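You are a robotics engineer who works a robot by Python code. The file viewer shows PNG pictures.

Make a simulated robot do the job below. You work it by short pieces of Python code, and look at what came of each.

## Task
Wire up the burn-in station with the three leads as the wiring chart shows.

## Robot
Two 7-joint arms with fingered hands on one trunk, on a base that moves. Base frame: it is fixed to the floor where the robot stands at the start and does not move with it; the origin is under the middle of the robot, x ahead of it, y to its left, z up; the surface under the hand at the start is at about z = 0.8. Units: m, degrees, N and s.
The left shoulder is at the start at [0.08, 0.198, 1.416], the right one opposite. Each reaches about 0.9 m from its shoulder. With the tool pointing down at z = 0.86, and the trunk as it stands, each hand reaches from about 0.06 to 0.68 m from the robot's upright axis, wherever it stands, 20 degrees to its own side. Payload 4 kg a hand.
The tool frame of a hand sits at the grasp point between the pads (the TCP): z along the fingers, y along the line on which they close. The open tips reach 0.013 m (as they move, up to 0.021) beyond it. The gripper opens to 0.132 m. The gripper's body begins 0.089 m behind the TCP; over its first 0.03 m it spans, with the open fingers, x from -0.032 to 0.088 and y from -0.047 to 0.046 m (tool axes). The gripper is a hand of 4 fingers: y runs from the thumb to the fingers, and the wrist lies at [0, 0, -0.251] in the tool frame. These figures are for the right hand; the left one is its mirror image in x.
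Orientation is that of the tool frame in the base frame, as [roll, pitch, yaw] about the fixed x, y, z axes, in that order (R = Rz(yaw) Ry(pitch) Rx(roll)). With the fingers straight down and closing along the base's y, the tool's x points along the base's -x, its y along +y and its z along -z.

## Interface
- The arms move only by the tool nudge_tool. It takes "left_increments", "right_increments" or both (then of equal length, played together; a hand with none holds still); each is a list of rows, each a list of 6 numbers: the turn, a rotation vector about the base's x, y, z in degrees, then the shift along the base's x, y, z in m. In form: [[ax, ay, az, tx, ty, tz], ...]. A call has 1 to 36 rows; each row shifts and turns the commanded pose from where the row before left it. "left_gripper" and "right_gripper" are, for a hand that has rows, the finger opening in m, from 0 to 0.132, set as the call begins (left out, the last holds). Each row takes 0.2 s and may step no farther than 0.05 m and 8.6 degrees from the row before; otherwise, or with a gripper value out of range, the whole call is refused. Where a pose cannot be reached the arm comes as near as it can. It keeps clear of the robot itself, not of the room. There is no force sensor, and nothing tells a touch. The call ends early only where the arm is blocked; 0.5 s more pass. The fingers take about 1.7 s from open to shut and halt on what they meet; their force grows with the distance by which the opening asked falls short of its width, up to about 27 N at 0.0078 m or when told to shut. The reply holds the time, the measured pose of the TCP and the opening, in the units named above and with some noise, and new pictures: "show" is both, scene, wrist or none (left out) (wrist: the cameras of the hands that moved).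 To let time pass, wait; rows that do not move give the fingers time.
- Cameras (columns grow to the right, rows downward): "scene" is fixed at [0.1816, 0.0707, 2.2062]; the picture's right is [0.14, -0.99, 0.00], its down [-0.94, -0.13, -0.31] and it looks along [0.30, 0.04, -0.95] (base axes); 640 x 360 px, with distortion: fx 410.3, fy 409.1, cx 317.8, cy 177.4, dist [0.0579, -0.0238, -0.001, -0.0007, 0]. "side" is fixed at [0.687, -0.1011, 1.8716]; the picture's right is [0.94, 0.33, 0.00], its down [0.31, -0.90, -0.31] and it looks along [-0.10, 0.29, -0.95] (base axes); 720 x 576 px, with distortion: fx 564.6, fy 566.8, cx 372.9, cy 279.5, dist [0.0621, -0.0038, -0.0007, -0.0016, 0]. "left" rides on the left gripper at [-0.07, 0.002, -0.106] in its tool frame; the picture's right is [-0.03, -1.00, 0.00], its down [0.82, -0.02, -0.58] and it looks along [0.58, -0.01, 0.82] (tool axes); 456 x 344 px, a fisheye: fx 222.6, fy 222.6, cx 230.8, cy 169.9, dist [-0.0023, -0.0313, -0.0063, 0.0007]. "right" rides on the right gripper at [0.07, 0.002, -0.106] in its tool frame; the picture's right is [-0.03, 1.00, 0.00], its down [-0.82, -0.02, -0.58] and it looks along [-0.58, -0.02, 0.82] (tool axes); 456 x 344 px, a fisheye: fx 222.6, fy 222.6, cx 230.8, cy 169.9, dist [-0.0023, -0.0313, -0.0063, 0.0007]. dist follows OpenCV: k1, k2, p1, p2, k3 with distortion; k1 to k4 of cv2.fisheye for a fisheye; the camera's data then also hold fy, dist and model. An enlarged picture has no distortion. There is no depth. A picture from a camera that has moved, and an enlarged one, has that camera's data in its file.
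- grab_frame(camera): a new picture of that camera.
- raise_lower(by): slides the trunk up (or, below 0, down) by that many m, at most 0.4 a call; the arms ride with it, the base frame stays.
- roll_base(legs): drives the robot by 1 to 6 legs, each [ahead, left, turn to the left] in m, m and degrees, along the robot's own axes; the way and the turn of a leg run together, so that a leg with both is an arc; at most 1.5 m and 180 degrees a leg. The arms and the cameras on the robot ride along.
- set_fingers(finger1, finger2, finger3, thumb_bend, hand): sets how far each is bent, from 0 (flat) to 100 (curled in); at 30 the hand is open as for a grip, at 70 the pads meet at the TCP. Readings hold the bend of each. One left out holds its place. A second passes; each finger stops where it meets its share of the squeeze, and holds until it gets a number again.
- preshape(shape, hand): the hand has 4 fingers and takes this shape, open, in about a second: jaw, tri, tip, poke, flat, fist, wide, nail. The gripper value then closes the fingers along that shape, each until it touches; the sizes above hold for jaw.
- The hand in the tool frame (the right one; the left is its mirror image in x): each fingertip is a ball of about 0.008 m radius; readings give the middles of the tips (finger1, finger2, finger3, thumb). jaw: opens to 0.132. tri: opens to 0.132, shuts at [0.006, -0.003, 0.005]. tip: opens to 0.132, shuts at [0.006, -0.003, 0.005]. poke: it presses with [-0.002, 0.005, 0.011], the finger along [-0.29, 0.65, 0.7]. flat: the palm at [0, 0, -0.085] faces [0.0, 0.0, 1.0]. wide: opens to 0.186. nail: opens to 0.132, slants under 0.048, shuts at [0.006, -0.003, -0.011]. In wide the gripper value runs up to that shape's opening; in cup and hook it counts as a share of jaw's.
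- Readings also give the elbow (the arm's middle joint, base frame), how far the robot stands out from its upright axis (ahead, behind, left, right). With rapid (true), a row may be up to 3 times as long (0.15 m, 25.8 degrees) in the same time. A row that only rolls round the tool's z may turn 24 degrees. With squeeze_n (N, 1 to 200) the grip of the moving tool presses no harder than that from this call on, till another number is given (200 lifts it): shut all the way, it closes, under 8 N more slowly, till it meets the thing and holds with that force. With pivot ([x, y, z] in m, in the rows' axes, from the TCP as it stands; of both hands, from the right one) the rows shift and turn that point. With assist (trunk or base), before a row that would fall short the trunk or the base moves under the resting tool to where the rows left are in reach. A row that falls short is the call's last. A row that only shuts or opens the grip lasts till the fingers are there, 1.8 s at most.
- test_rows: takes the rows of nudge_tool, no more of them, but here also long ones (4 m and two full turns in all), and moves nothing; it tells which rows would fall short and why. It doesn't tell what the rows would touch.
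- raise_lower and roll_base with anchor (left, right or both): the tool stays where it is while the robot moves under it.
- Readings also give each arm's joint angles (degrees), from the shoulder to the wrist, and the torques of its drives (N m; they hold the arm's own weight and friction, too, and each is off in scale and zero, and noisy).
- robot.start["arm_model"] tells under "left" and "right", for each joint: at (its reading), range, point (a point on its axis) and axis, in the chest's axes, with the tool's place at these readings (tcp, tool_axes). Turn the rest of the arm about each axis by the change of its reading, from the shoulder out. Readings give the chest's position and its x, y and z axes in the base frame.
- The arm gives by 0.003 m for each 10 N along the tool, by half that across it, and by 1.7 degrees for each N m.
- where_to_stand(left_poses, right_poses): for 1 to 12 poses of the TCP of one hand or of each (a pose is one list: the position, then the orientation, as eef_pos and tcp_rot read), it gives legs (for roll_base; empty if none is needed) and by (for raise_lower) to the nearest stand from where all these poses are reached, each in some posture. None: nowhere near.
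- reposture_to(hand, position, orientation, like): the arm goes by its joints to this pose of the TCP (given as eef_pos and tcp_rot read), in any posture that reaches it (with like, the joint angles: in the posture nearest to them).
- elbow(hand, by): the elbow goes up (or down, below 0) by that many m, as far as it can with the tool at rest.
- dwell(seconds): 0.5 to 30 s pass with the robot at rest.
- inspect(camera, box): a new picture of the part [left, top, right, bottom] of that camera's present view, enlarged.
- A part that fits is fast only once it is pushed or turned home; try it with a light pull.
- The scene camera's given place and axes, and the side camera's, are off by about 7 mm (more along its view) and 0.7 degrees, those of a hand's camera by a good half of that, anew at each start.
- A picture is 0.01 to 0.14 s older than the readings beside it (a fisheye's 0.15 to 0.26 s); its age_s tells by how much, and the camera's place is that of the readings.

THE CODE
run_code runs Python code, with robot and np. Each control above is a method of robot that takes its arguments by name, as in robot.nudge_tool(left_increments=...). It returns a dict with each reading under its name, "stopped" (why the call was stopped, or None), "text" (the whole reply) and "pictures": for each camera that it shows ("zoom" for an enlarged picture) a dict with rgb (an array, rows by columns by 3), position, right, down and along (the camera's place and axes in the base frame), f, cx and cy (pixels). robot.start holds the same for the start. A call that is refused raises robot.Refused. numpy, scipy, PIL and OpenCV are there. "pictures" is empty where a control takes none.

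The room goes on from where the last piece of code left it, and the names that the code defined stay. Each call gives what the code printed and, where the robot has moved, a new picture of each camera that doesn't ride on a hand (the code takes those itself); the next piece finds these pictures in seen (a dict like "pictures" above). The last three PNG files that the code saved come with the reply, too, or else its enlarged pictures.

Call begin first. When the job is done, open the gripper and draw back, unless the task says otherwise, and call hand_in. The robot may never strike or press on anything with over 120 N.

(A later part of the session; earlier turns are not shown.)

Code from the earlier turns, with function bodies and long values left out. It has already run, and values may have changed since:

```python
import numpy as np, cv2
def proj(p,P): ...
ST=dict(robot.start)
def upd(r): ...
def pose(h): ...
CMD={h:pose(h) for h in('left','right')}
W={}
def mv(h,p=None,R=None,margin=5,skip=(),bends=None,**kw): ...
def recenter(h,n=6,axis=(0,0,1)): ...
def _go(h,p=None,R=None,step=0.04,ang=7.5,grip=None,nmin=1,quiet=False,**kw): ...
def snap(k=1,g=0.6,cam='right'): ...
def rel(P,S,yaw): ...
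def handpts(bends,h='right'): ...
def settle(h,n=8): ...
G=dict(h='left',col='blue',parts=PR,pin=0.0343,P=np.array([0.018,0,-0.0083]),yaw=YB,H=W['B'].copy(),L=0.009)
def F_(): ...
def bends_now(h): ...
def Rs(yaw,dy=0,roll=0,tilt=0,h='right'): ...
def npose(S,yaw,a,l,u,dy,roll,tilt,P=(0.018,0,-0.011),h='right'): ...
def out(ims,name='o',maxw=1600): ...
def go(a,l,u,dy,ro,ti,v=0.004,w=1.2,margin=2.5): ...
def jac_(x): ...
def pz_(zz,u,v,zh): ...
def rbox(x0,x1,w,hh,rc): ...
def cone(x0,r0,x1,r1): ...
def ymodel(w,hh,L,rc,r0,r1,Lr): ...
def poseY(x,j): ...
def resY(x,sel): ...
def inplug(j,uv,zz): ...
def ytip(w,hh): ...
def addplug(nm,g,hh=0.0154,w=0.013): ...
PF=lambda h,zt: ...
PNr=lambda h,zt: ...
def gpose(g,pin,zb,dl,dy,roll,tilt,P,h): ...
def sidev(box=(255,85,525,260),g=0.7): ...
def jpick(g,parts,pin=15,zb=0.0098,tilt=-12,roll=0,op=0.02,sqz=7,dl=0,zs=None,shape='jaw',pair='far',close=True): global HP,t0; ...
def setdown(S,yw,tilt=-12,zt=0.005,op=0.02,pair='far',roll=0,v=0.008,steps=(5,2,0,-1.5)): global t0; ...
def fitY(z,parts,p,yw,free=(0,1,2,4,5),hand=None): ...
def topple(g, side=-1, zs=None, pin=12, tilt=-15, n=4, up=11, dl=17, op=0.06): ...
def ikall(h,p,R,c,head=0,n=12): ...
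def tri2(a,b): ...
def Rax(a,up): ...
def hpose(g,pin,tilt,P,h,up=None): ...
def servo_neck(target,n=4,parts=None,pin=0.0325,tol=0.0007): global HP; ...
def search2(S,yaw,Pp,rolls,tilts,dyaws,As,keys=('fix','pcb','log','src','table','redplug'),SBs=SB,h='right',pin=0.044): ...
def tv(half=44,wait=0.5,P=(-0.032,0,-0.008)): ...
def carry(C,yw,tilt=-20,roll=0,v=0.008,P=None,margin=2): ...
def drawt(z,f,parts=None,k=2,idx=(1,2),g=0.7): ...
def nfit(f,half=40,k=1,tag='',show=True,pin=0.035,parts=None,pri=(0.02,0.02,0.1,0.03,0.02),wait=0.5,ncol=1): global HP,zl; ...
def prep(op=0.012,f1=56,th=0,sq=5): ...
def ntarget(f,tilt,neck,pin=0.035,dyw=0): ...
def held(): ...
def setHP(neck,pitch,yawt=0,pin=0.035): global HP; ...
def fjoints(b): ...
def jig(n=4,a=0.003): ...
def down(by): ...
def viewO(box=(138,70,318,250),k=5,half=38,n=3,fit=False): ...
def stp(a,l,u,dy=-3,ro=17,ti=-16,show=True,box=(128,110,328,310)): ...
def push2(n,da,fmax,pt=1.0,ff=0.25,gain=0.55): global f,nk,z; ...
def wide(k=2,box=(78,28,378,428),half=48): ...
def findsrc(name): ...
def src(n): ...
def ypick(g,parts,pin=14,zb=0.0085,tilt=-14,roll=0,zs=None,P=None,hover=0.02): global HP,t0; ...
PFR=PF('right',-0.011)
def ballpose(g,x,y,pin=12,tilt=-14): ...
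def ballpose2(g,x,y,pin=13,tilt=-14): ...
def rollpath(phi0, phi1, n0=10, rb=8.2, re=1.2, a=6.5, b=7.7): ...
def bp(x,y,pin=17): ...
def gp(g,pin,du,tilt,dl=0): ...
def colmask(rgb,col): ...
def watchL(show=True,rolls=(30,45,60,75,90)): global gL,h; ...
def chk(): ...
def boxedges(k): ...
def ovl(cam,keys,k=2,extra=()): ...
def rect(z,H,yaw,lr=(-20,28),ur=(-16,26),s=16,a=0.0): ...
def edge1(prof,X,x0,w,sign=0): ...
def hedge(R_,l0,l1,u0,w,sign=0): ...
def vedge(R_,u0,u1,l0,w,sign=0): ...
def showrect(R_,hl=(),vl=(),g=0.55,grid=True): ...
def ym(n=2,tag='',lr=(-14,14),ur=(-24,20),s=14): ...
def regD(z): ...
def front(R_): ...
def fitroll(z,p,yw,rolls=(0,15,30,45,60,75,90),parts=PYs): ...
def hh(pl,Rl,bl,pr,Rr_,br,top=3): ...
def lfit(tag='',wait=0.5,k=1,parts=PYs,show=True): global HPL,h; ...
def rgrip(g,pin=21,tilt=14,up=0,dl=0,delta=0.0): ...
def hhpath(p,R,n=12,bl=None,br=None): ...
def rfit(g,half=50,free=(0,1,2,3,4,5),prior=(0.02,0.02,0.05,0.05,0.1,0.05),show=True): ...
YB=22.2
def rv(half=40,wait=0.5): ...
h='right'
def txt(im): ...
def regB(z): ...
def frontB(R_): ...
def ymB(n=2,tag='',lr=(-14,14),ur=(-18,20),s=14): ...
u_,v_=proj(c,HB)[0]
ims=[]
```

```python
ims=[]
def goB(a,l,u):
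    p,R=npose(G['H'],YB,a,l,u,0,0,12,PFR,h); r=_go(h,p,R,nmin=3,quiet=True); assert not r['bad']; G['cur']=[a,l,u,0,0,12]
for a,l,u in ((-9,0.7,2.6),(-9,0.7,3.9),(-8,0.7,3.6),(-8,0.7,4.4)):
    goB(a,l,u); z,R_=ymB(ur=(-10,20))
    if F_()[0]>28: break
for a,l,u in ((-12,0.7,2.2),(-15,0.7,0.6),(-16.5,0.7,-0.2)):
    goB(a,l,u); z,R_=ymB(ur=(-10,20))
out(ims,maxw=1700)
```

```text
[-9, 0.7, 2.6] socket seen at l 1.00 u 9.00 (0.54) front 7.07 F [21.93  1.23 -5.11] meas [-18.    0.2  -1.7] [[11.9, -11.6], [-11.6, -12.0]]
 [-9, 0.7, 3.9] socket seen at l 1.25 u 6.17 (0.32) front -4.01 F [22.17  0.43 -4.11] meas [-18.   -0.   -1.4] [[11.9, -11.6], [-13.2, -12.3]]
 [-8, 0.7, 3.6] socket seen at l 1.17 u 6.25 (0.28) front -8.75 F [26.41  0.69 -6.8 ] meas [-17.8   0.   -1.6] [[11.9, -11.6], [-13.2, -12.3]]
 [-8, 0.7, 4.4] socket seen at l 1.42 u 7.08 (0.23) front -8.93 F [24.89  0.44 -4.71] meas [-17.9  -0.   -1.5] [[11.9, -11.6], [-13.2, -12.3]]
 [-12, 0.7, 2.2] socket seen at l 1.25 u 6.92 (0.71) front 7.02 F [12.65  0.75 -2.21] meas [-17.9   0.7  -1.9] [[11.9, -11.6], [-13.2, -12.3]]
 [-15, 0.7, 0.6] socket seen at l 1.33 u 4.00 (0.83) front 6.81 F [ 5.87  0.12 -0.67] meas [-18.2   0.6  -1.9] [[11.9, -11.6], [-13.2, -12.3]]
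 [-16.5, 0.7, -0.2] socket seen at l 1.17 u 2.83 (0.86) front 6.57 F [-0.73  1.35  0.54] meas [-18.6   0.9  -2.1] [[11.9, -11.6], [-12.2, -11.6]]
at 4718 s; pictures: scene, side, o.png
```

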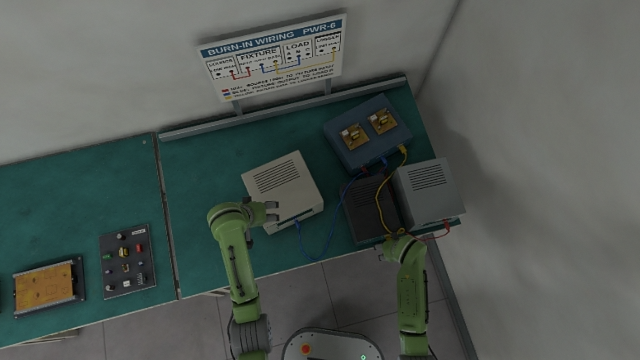

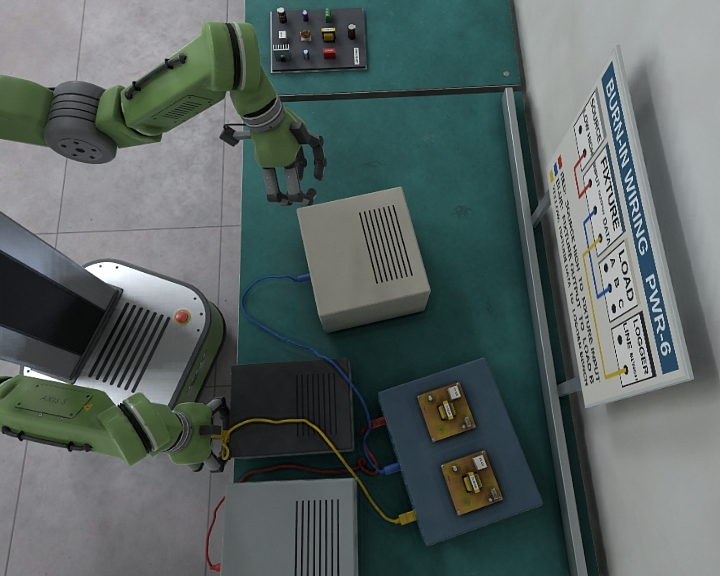

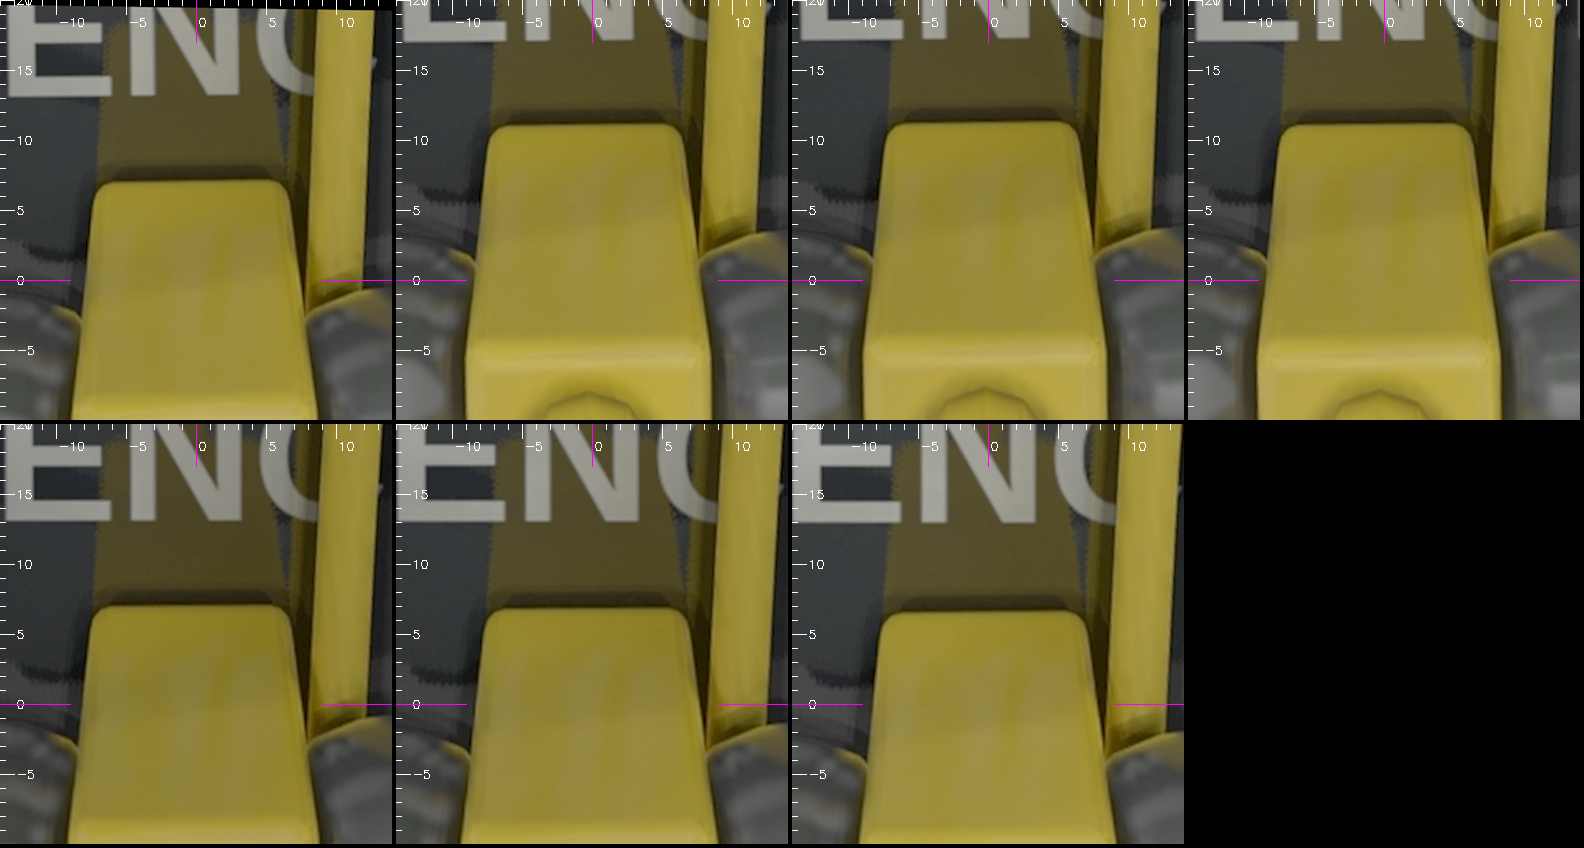

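```python
ims=[]
chk()
upd(robot.nudge_tool(right_increments=[[0]*6],right_gripper=0.046)); print(settle(h))
z,R_=ymB(ur=(-18,20)); ims.append(snap(2,0.6,'right')); out(ims,maxw=1900)
```

```text
[[17.6, 31.1, -11.2], [-18.1, 31.1, -11.0], [-18.3, -30.9, -10.6], [18.9, -31.6, -9.6]]
 [-16.5, 0.7, -0.2] socket seen at l 0.92 u 3.33 (0.81) front 6.65 F [ 4.18  0.65 -2.07] meas [-22.2  -0.5  -0.7] [[31.1, -11.0], [-30.9, -10.6]]
at 4721 s; pictures: scene, side, o.png
```

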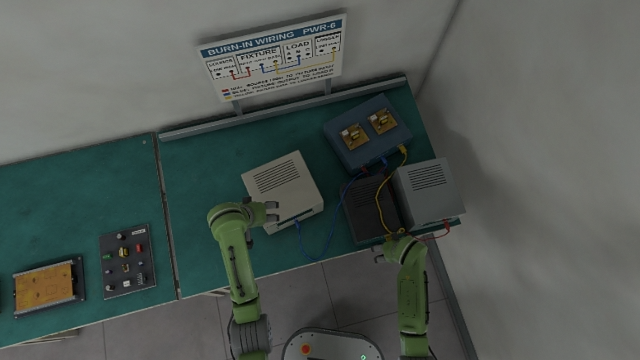

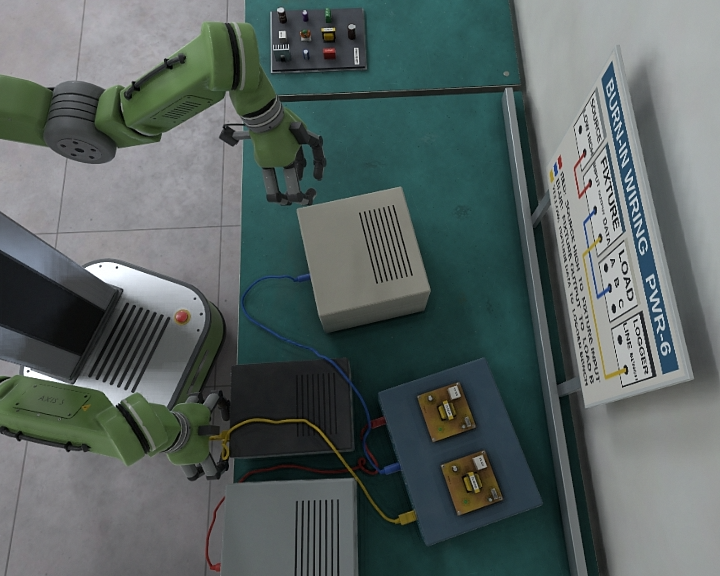

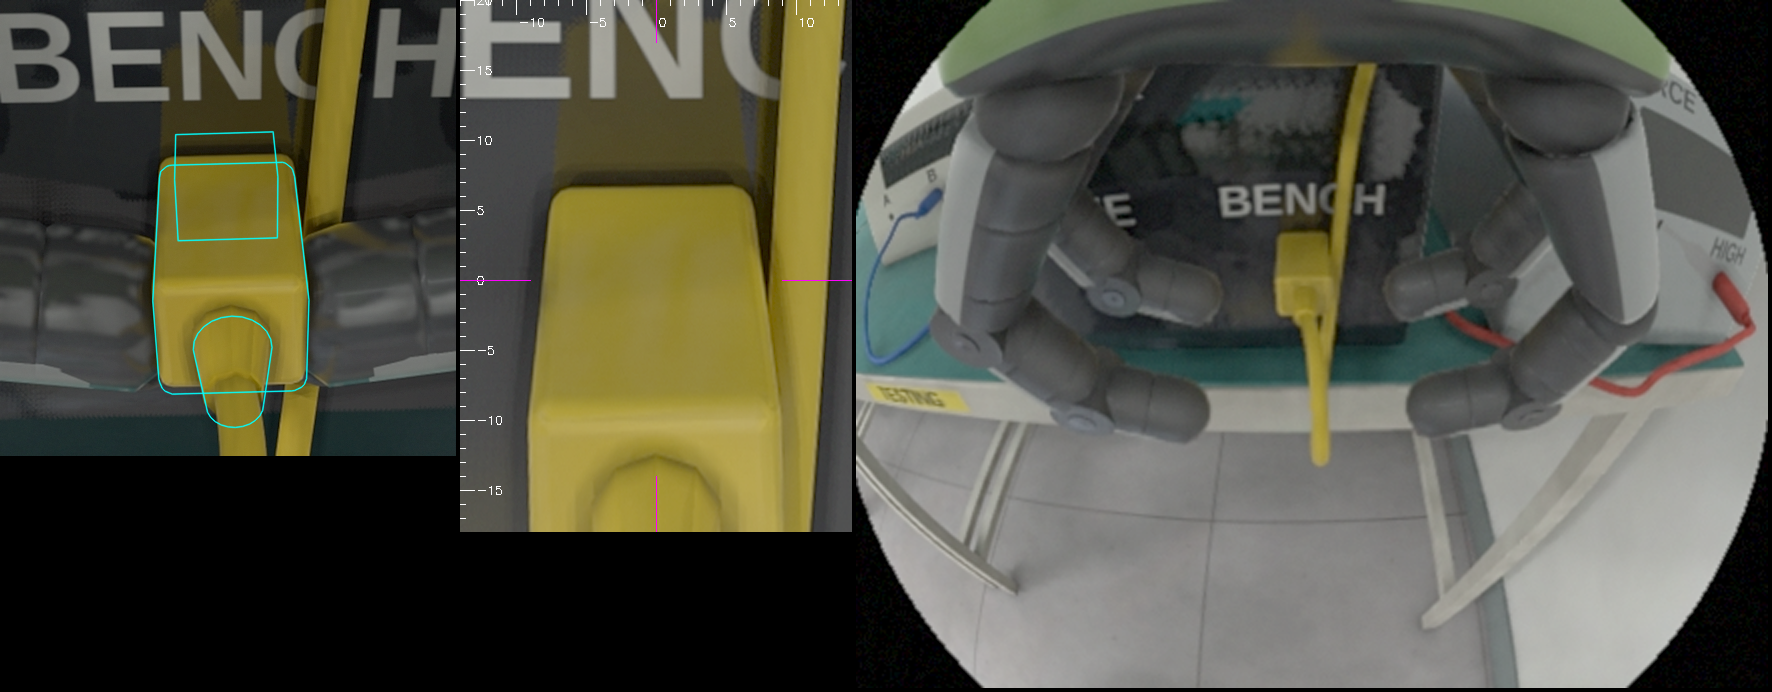

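```python
ims=[]
hpI=handpts(bends_now(h),h)
go(-55,0.7,0,0,0,12,v=0.004); ims.append(snap(1,0.6,'right'))
go(-100,0.7,10,0,0,12,v=0.006); ims.append(snap(1,0.6,'right')); print(ST['right_joint angles'],ST['robot x, y, heading'])
recenter(h,4)
ims.append(sidev((int(u_-70),int(v_-45),int(u_+50),int(v_+51)))); out(ims,maxw=1900)
```

```text
[-3.7, -28.4, 56.0, 77.1, 145.7, 114.6, 33.3] [-0.1353, -0.0034, -0.6]
recenter [-4.7 -1.2 -1.2] [-0.33  0.3   0.36] sd [0.8 0.2 0.9]
at 4730 s; pictures: scene, side, o.png
```

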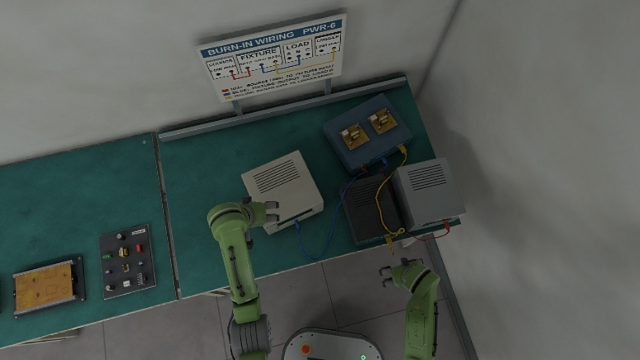

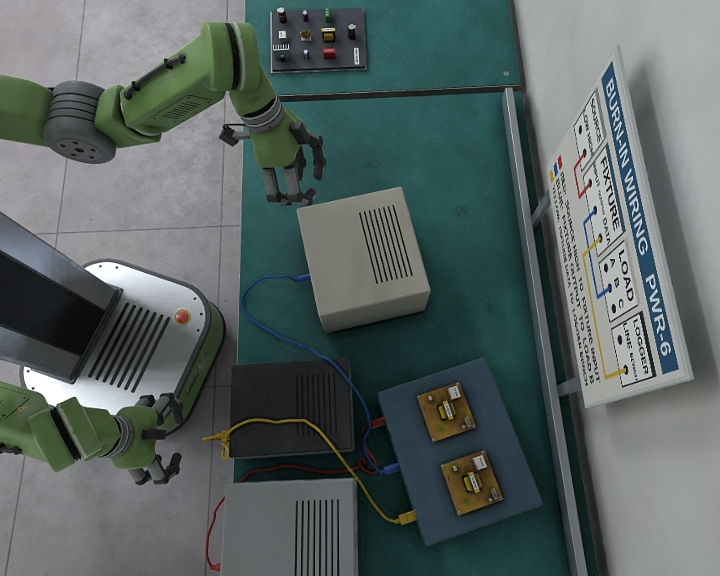

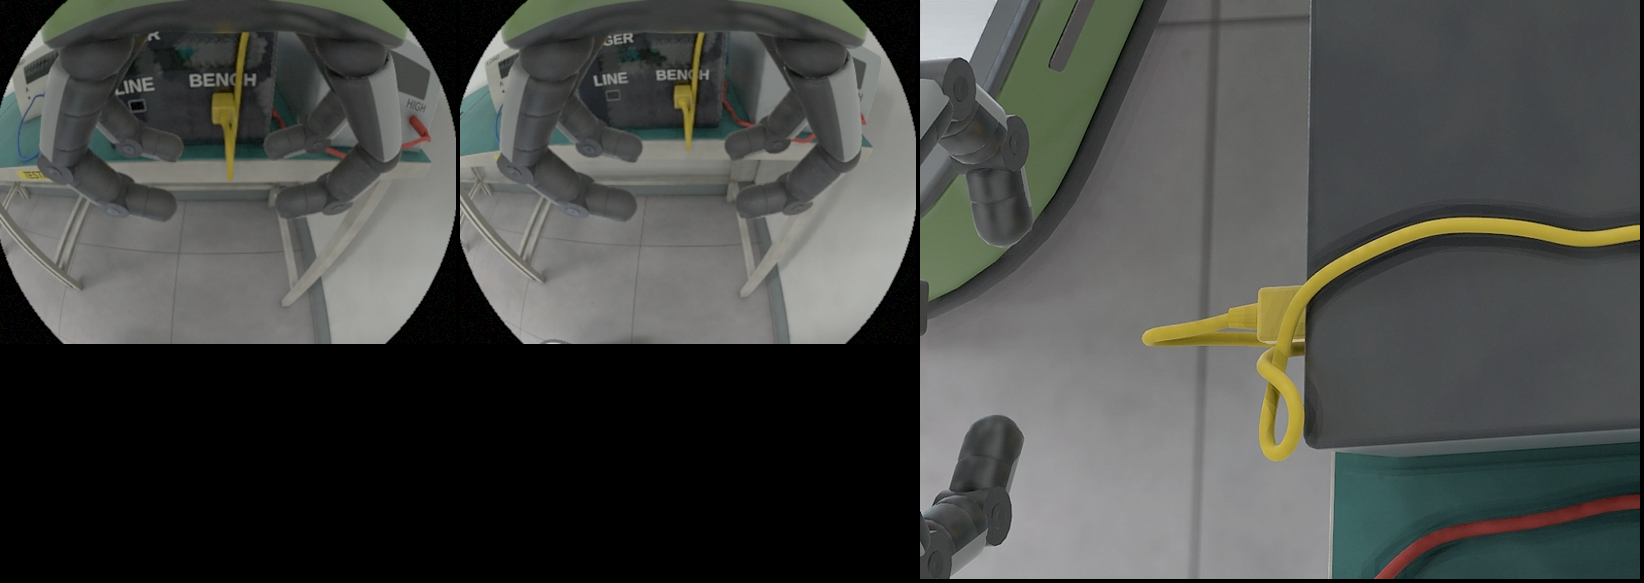

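```python
r = robot.dwell(seconds=0.5)
print(r['text'][:1500])
from PIL import Image
a = robot.grab_frame(camera='scene')['pictures']['scene']['rgb']
b = robot.grab_frame(camera='side')['pictures']['side']['rgb']
Image.fromarray(a).resize((1280,720), Image.LANCZOS).save('fin_scene.png')
Image.fromarray(b).resize((1440,1152), Image.LANCZOS).save('fin_side.png')
```

```text
clock: 4730.9
left_eef_pos: [0.4386, 0.2786, 1.0348]
left_tcp_rot: [168.8, -19.6, 9.0]
left_grip_width: 0.0212
left_shape: nail
left_bend: [69.0, 69.0, 69.0, 53.0]
left_fingertips: [[-0.0193, 0.0183, -0.011], [0.0178, 0.0194, -0.0111], [0.0182, -0.0192, -0.011], [-0.0189, -0.0189, -0.0109]]
left_joint angles: [17.5, -3.2, 64.0, 67.8, 70.2, -141.9, -37.2]
left_joint torques: [0.07, 18.5, 9.83, 6.91, 0.1, 0.49, 0.08]
left_elbow: [0.0949, 0.2379, 1.107]
right_eef_pos: [0.3335, -0.163, 0.8403]
right_tcp_rot: [179.9, 12.1, -158.0]
right_grip_width: 0.0477
right_shape: nail
right_bend: [60.0, 60.0, 60.0, 43.0]
right_fingertips: [[0.0176, 0.0311, -0.0112], [-0.0181, 0.0311, -0.011], [-0.0183, -0.0309, -0.0106], [0.0189, -0.0316, -0.0096]]
right_joint angles: [-3.6, -27.6, 55.5, 76.9, 146.4, 114.1, 34.1]
right_joint torques: [0.5, 7.95, 8.79, 6.1, 0.27, 0.07, -0.1]
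right_elbow: [-0.0214, -0.1999, 1.0454]
trunk travel left (down, up): [-0.734, 0.106]
robot x, y, heading: [-0.1353, -0.0034, -0.6]
stands out: [0.597, 0.275, 0.386, 0.275]
chest position: [-0.1295, -0.0018, 1.3236]
chest axes: [[1.0, -0.0095, -0.0018], [0.0095, 1.0, -0.0004], [0.0018, 0.0004, 1.0]]
at 4731 s; pictures: scene, side, fin_scene.png, fin_side.png
```

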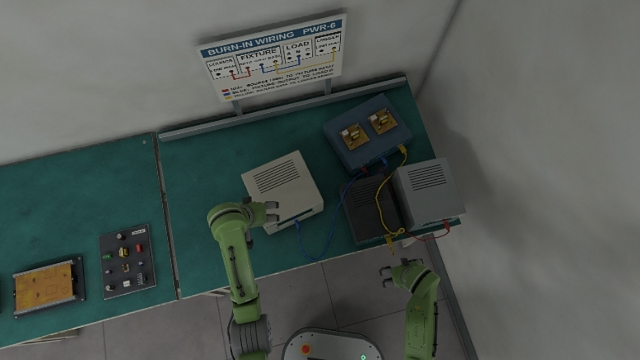

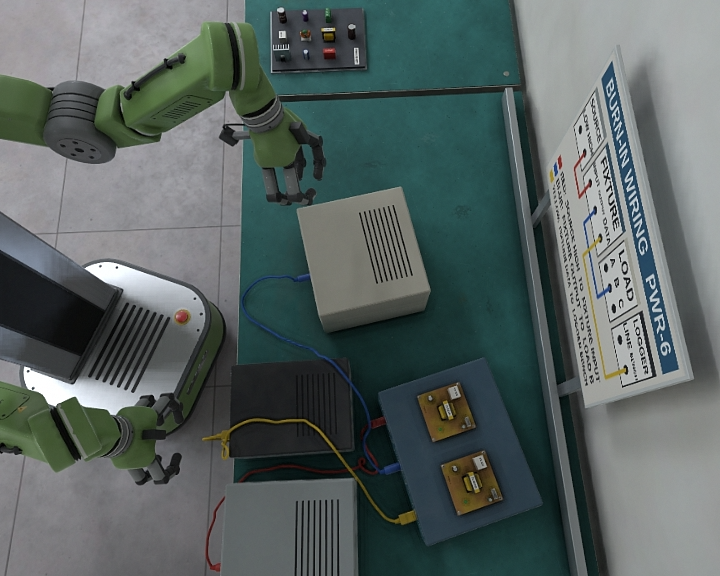

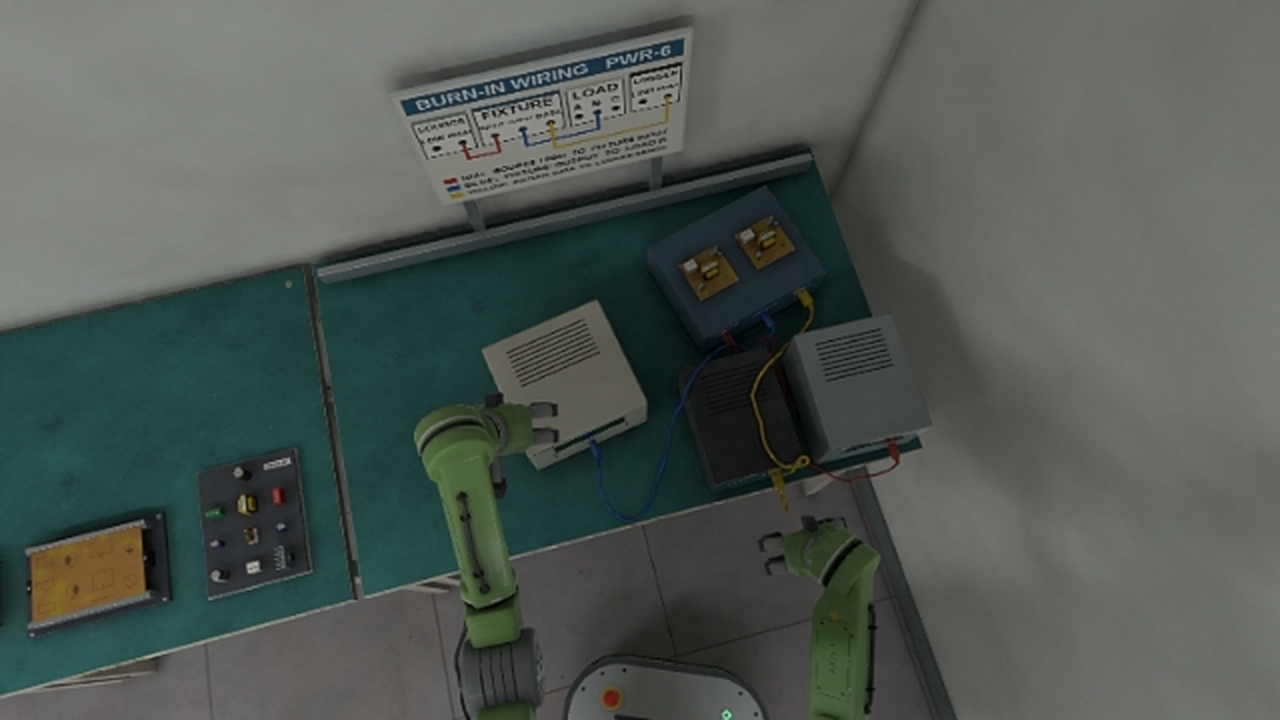

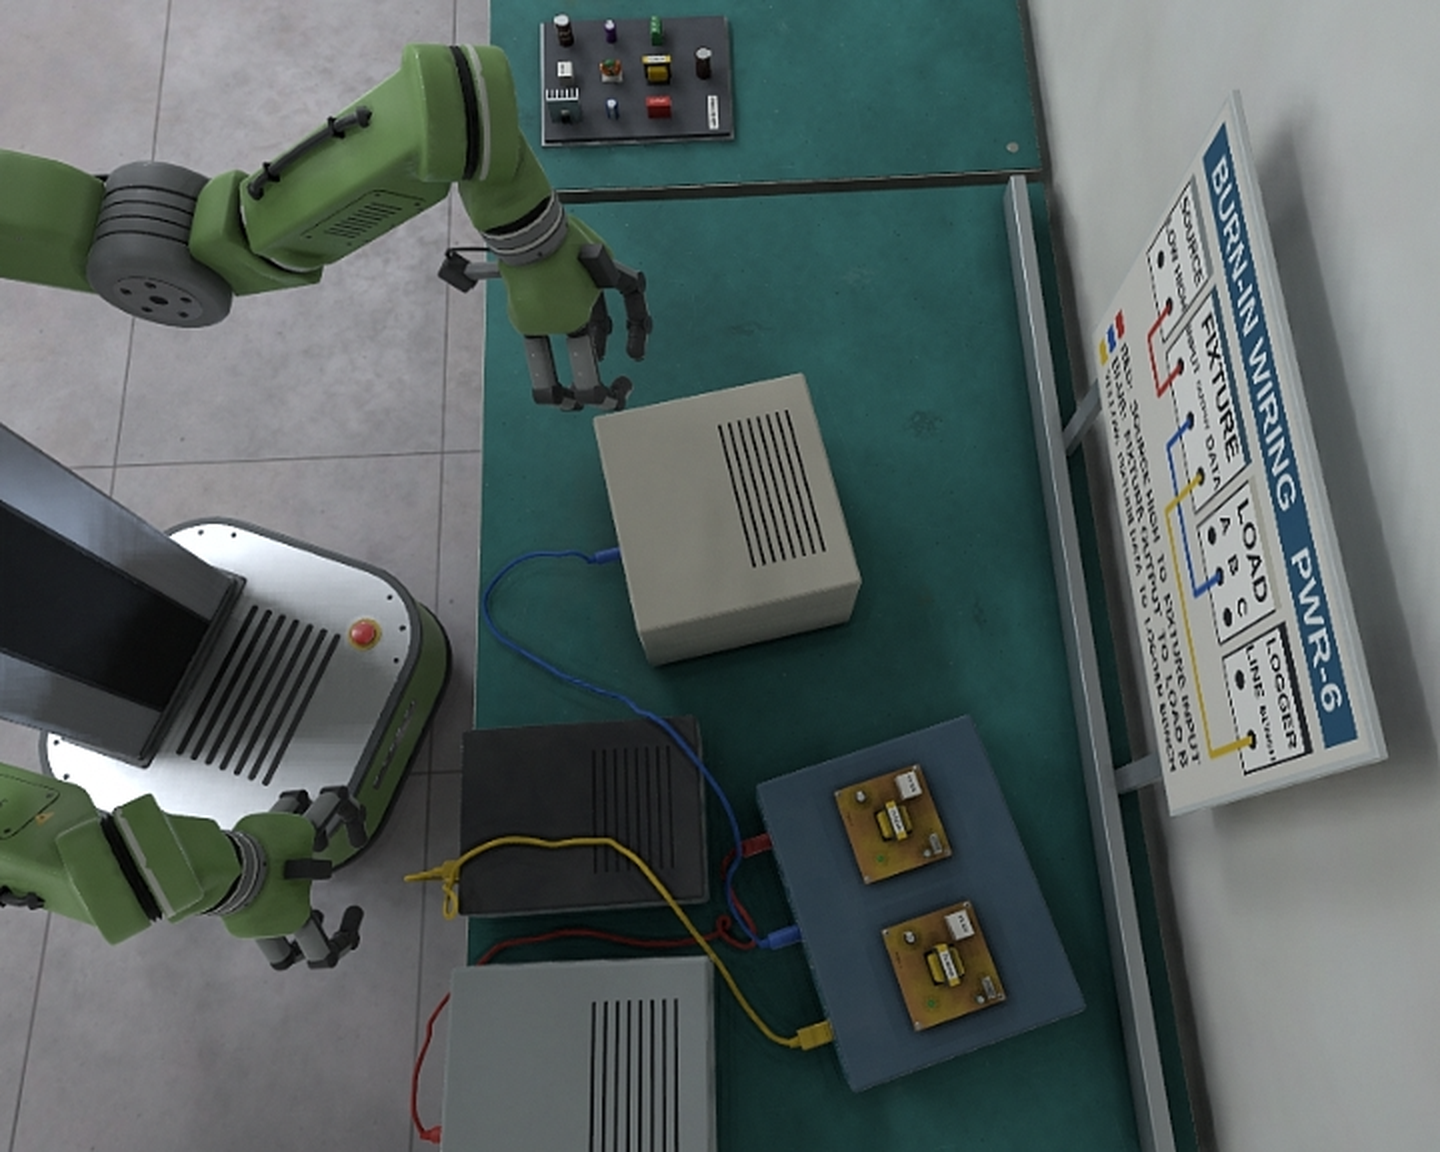

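```python
print(src('look') if 'src' in globals() else '')
print(src('out')); print(src('mv'))
for k,v in W.items(): print(k, np.round(np.array(v[0] if isinstance(v,(tuple,list)) and hasattr(v[0],'__len__') else v),4))
```

```text
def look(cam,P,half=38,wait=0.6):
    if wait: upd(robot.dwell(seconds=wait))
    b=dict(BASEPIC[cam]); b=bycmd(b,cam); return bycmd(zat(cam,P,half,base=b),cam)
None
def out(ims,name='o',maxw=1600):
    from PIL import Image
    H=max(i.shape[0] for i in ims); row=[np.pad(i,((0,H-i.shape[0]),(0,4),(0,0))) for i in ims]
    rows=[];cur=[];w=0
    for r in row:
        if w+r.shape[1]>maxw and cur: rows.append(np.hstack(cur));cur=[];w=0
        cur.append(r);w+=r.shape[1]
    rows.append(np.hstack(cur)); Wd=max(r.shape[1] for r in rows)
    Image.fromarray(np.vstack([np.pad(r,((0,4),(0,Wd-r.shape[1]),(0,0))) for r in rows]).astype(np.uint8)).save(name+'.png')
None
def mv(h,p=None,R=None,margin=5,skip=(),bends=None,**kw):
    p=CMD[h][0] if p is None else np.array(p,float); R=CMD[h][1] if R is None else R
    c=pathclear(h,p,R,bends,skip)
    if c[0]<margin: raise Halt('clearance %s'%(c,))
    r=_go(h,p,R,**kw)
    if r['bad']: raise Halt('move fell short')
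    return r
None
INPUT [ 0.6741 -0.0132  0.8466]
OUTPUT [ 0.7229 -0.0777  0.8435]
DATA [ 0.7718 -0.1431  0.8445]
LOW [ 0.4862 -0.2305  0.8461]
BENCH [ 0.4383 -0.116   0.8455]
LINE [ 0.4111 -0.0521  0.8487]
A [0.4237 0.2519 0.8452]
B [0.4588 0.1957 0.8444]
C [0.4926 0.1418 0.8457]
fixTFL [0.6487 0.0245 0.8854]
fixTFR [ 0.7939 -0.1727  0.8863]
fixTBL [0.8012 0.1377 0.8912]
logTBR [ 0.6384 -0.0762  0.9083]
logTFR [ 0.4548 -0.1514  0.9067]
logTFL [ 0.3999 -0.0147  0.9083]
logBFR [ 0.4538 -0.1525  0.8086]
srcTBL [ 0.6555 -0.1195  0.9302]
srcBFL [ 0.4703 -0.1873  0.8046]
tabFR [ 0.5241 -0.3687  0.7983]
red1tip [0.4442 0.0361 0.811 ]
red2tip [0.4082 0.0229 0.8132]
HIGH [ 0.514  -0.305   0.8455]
at 4731 s; pictures: none, as the robot has not moved
```

```python
import cv2
def zbox(cam, P, half, g=0.7, size=520):
    p = robot.grab_frame(camera=cam)['pictures'][cam]
    u,v = np.array(proj(p, np.array(P,float))).ravel()[:2]
    Hh,Ww = p['rgb'].shape[:2]
    box=[int(max(0,u-half)),int(max(0,v-half)),int(min(Ww,u+half)),int(min(Hh,v+half))]
    acc=[]
    for i in range(3):
        z = robot.inspect(camera=cam, box=box)['pictures']['zoom']['rgb'].astype(float)
        acc.append(z)
    z=np.mean(acc,0)
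    z=255*(z/255)**g
    s=size/max(z.shape[:2])
    return cv2.resize(z.astype(np.uint8),None,fx=s,fy=s,interpolation=cv2.INTER_CUBIC)
ims=[]
for k in ['INPUT','OUTPUT','DATA','B','BENCH','HIGH']:
    ims.append(zbox('scene',W[k],22))
out(ims,'f1',1600)
ims=[]
for cam,k,hf in [('side','INPUT',26),('side','OUTPUT',26),('side','DATA',26),('left','B',50),('right','BENCH',60),('right','HIGH',50)]:
    try: ims.append(zbox(cam,W[k],hf))
    except Exception as e: print(cam,k,e)
out(ims,'f2',1600)
ims=[robot.grab_frame(camera=c)['pictures'][c]['rgb'] for c in ('left','right')]
ims=[cv2.resize((255*(i/255.)**0.7).astype(np.uint8),None,fx=1.7,fy=1.7,interpolation=cv2.INTER_CUBIC) for i in ims]
out(ims,'f3',1700)
```

```text
at 4731 s; pictures: f1.png, f2.png, f3.png
```

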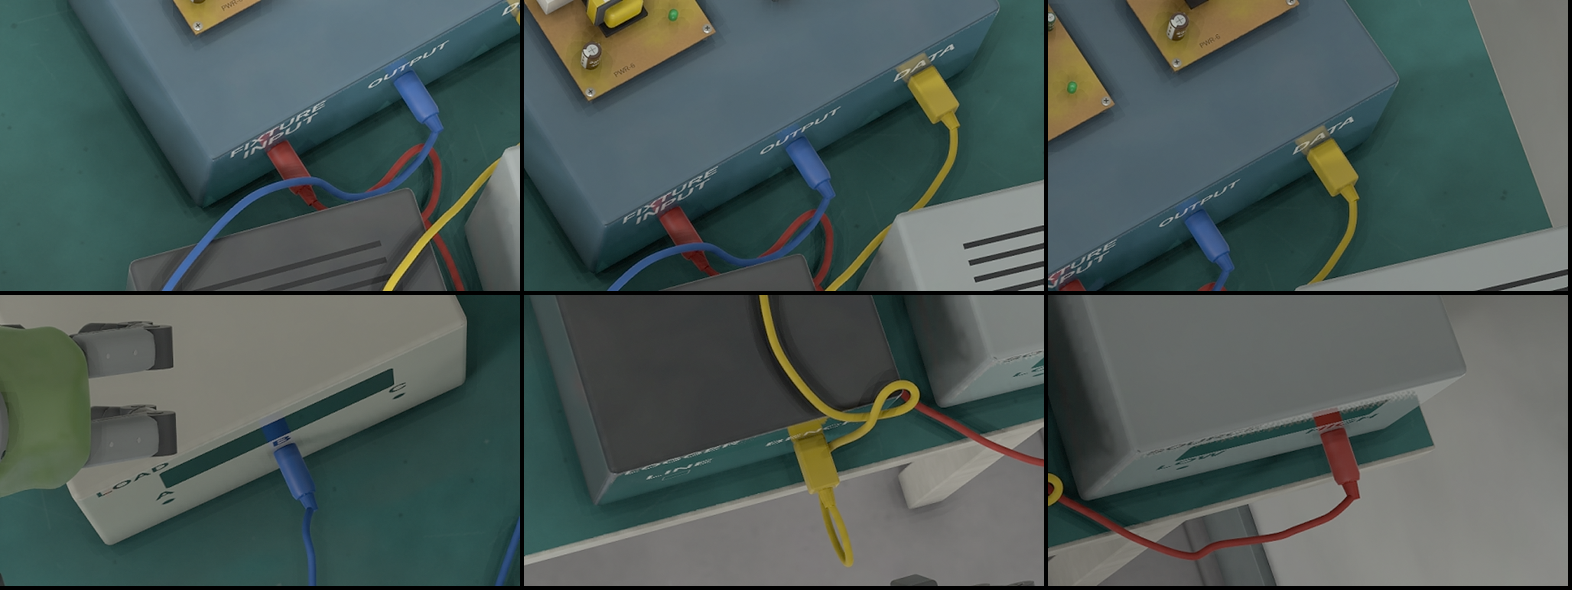

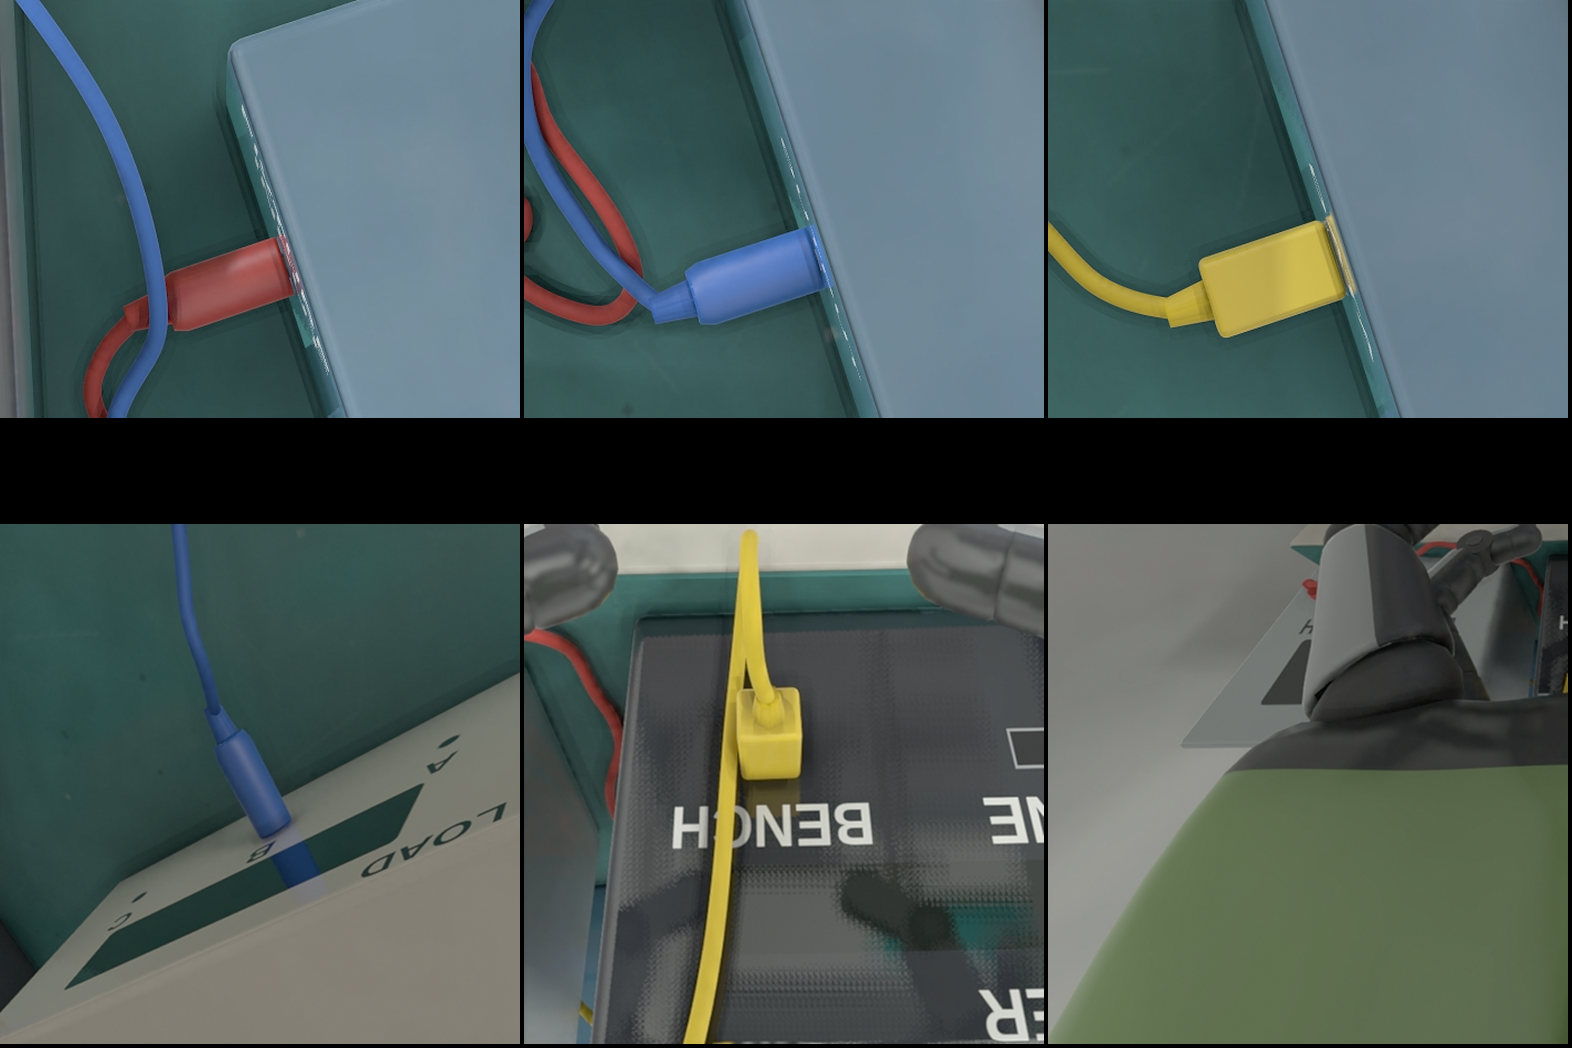

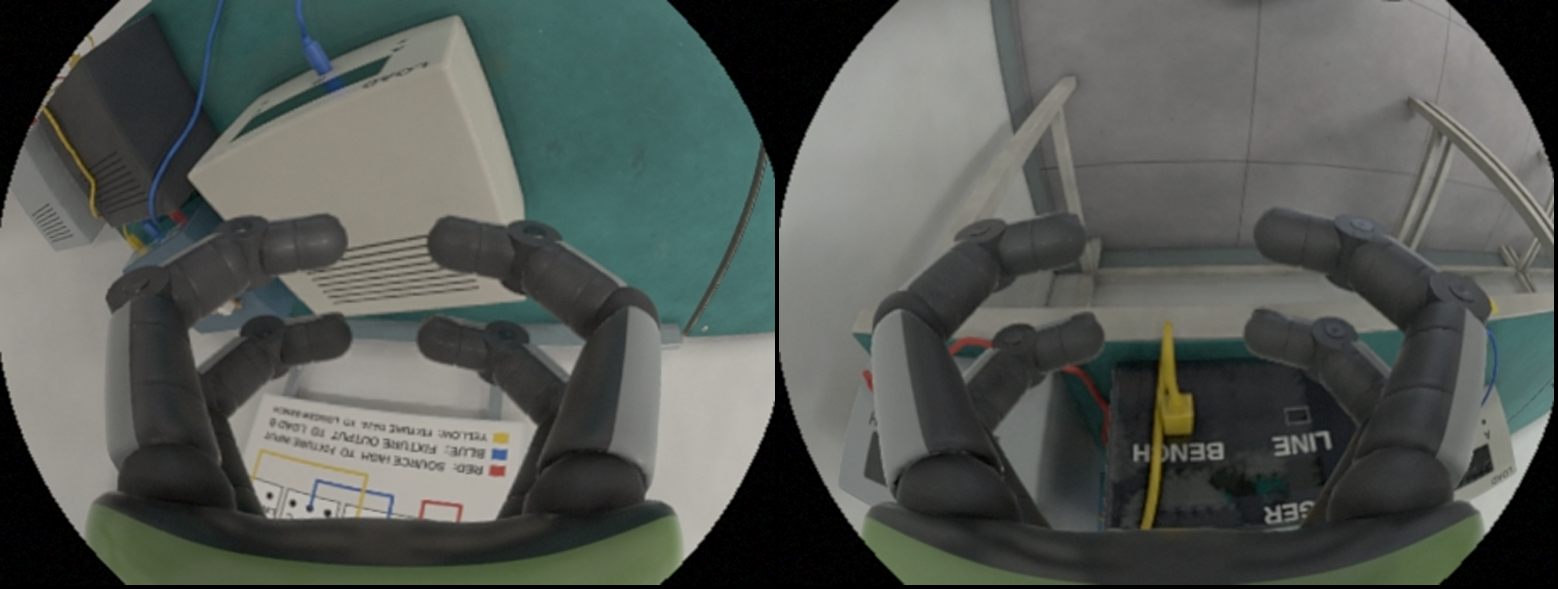

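```python
print(src('Rs'))
p0=np.array(CMD['right'][0]); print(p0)
r=mv('right',p0+[0,0,0.17])
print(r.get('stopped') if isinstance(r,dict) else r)
upd(robot.dwell(seconds=0.6))
ims=[]
for cam,k,hf in [('right','BENCH',30),('right','HIGH',30)]:
    try: ims.append(zbox(cam,W[k],hf,size=600))
    except Exception as e: print(cam,k,e)
i=robot.grab_frame(camera='right')['pictures']['right']['rgb']
ims.append(cv2.resize((255*(i/255.)**0.7).astype(np.uint8),None,fx=1.5,fy=1.5,interpolation=cv2.INTER_CUBIC))
out(ims,'f4',1950)
```

```text
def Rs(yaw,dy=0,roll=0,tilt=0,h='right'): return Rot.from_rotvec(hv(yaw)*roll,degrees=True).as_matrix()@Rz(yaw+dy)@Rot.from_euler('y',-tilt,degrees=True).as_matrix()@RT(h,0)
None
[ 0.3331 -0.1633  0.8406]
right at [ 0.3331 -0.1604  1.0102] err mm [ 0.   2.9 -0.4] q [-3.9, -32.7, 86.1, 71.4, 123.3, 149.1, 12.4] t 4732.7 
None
at 4733 s; pictures: scene, side, f4.png
```

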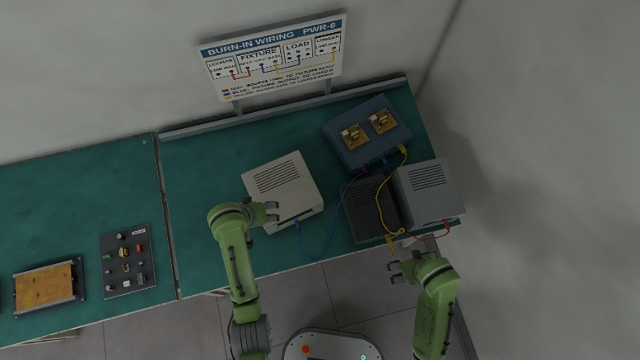

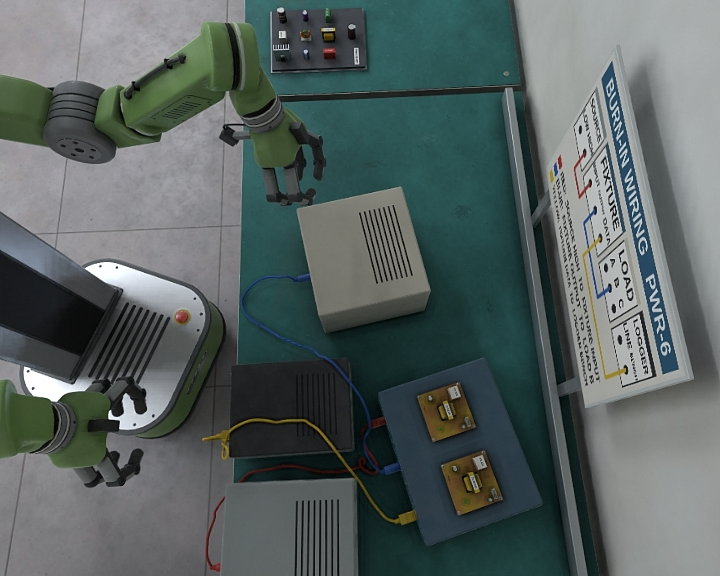

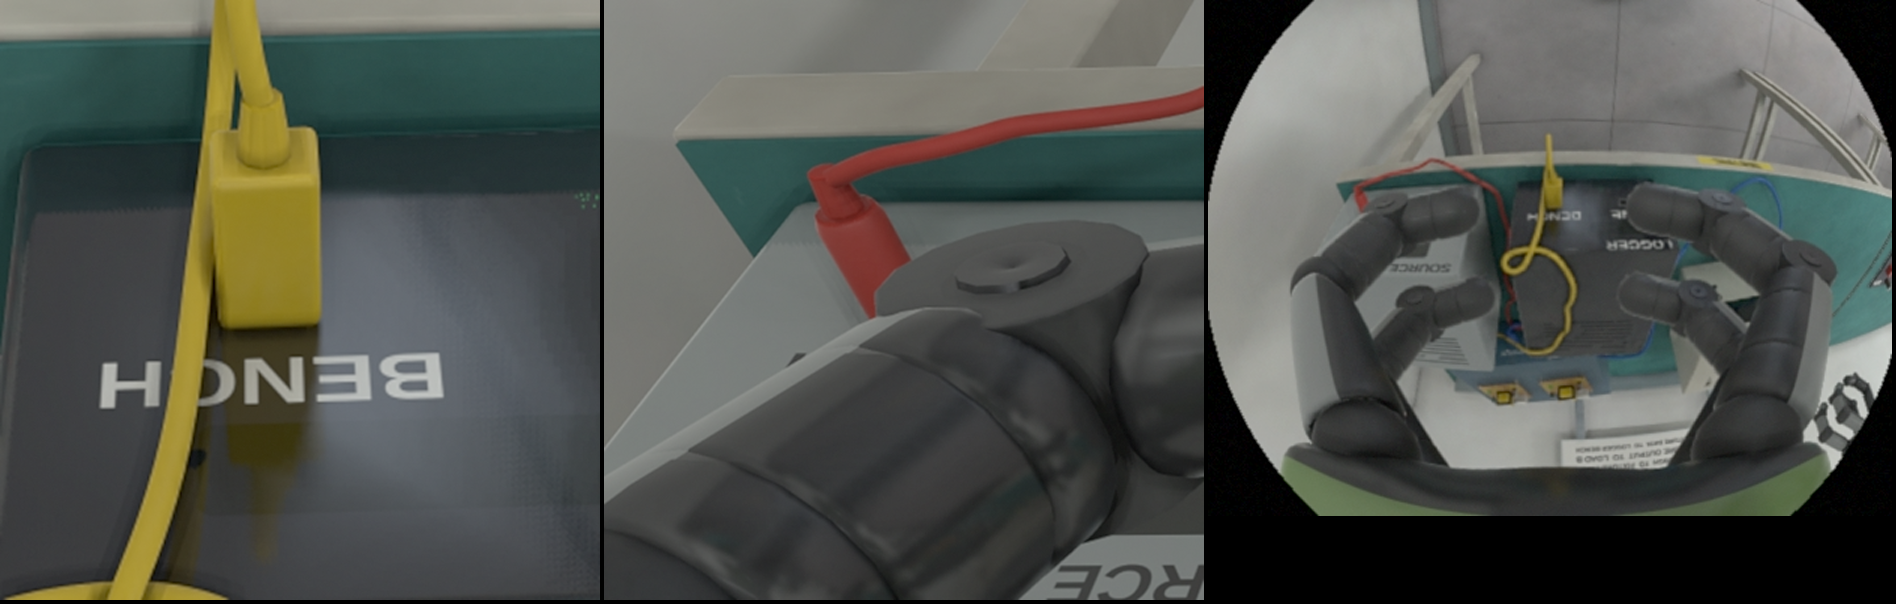

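```python
ims=[]
def over(k,yaw,ahead,z=1.04,tilt=-3):
    P=np.array(W[k]); d=np.array([np.cos(np.radians(yaw)),np.sin(np.radians(yaw)),0])
    p=P+d*ahead; p[2]=z
    mv('right',p,Rs(yaw,0,0,tilt,'right'))
    upd(robot.dwell(seconds=0.7))
    ims.append(zbox('right',P-d*0.012,24,size=600))
mv('right',np.array(CMD['right'][0])+[0,0,0.03])
over('BENCH',22.2,0.02)
over('HIGH',20.5,0.02)
out(ims,'f5',1950)
```

```text
right at [ 0.3318 -0.1612  1.04  ] err mm [-1.3  2.1 -0.6] q [-3.9, -32.9, 92.7, 67.8, 117.2, 156.3, 6.5] t 4734.0 
right at [ 0.4563 -0.1071  1.0374] err mm [-0.6  1.4 -2.6] q [-11.1, 22.4, 67.7, 21.8, 114.8, 153.4, 13.6] t 4735.3 
right at [ 0.5336 -0.2979  1.0386] err mm [ 0.9  0.1 -1.4] q [8.2, 50.2, 37.1, 17.8, 126.8, 137.0, 8.5] t 4738.2
at 4739 s; pictures: scene, side, f5.png
```

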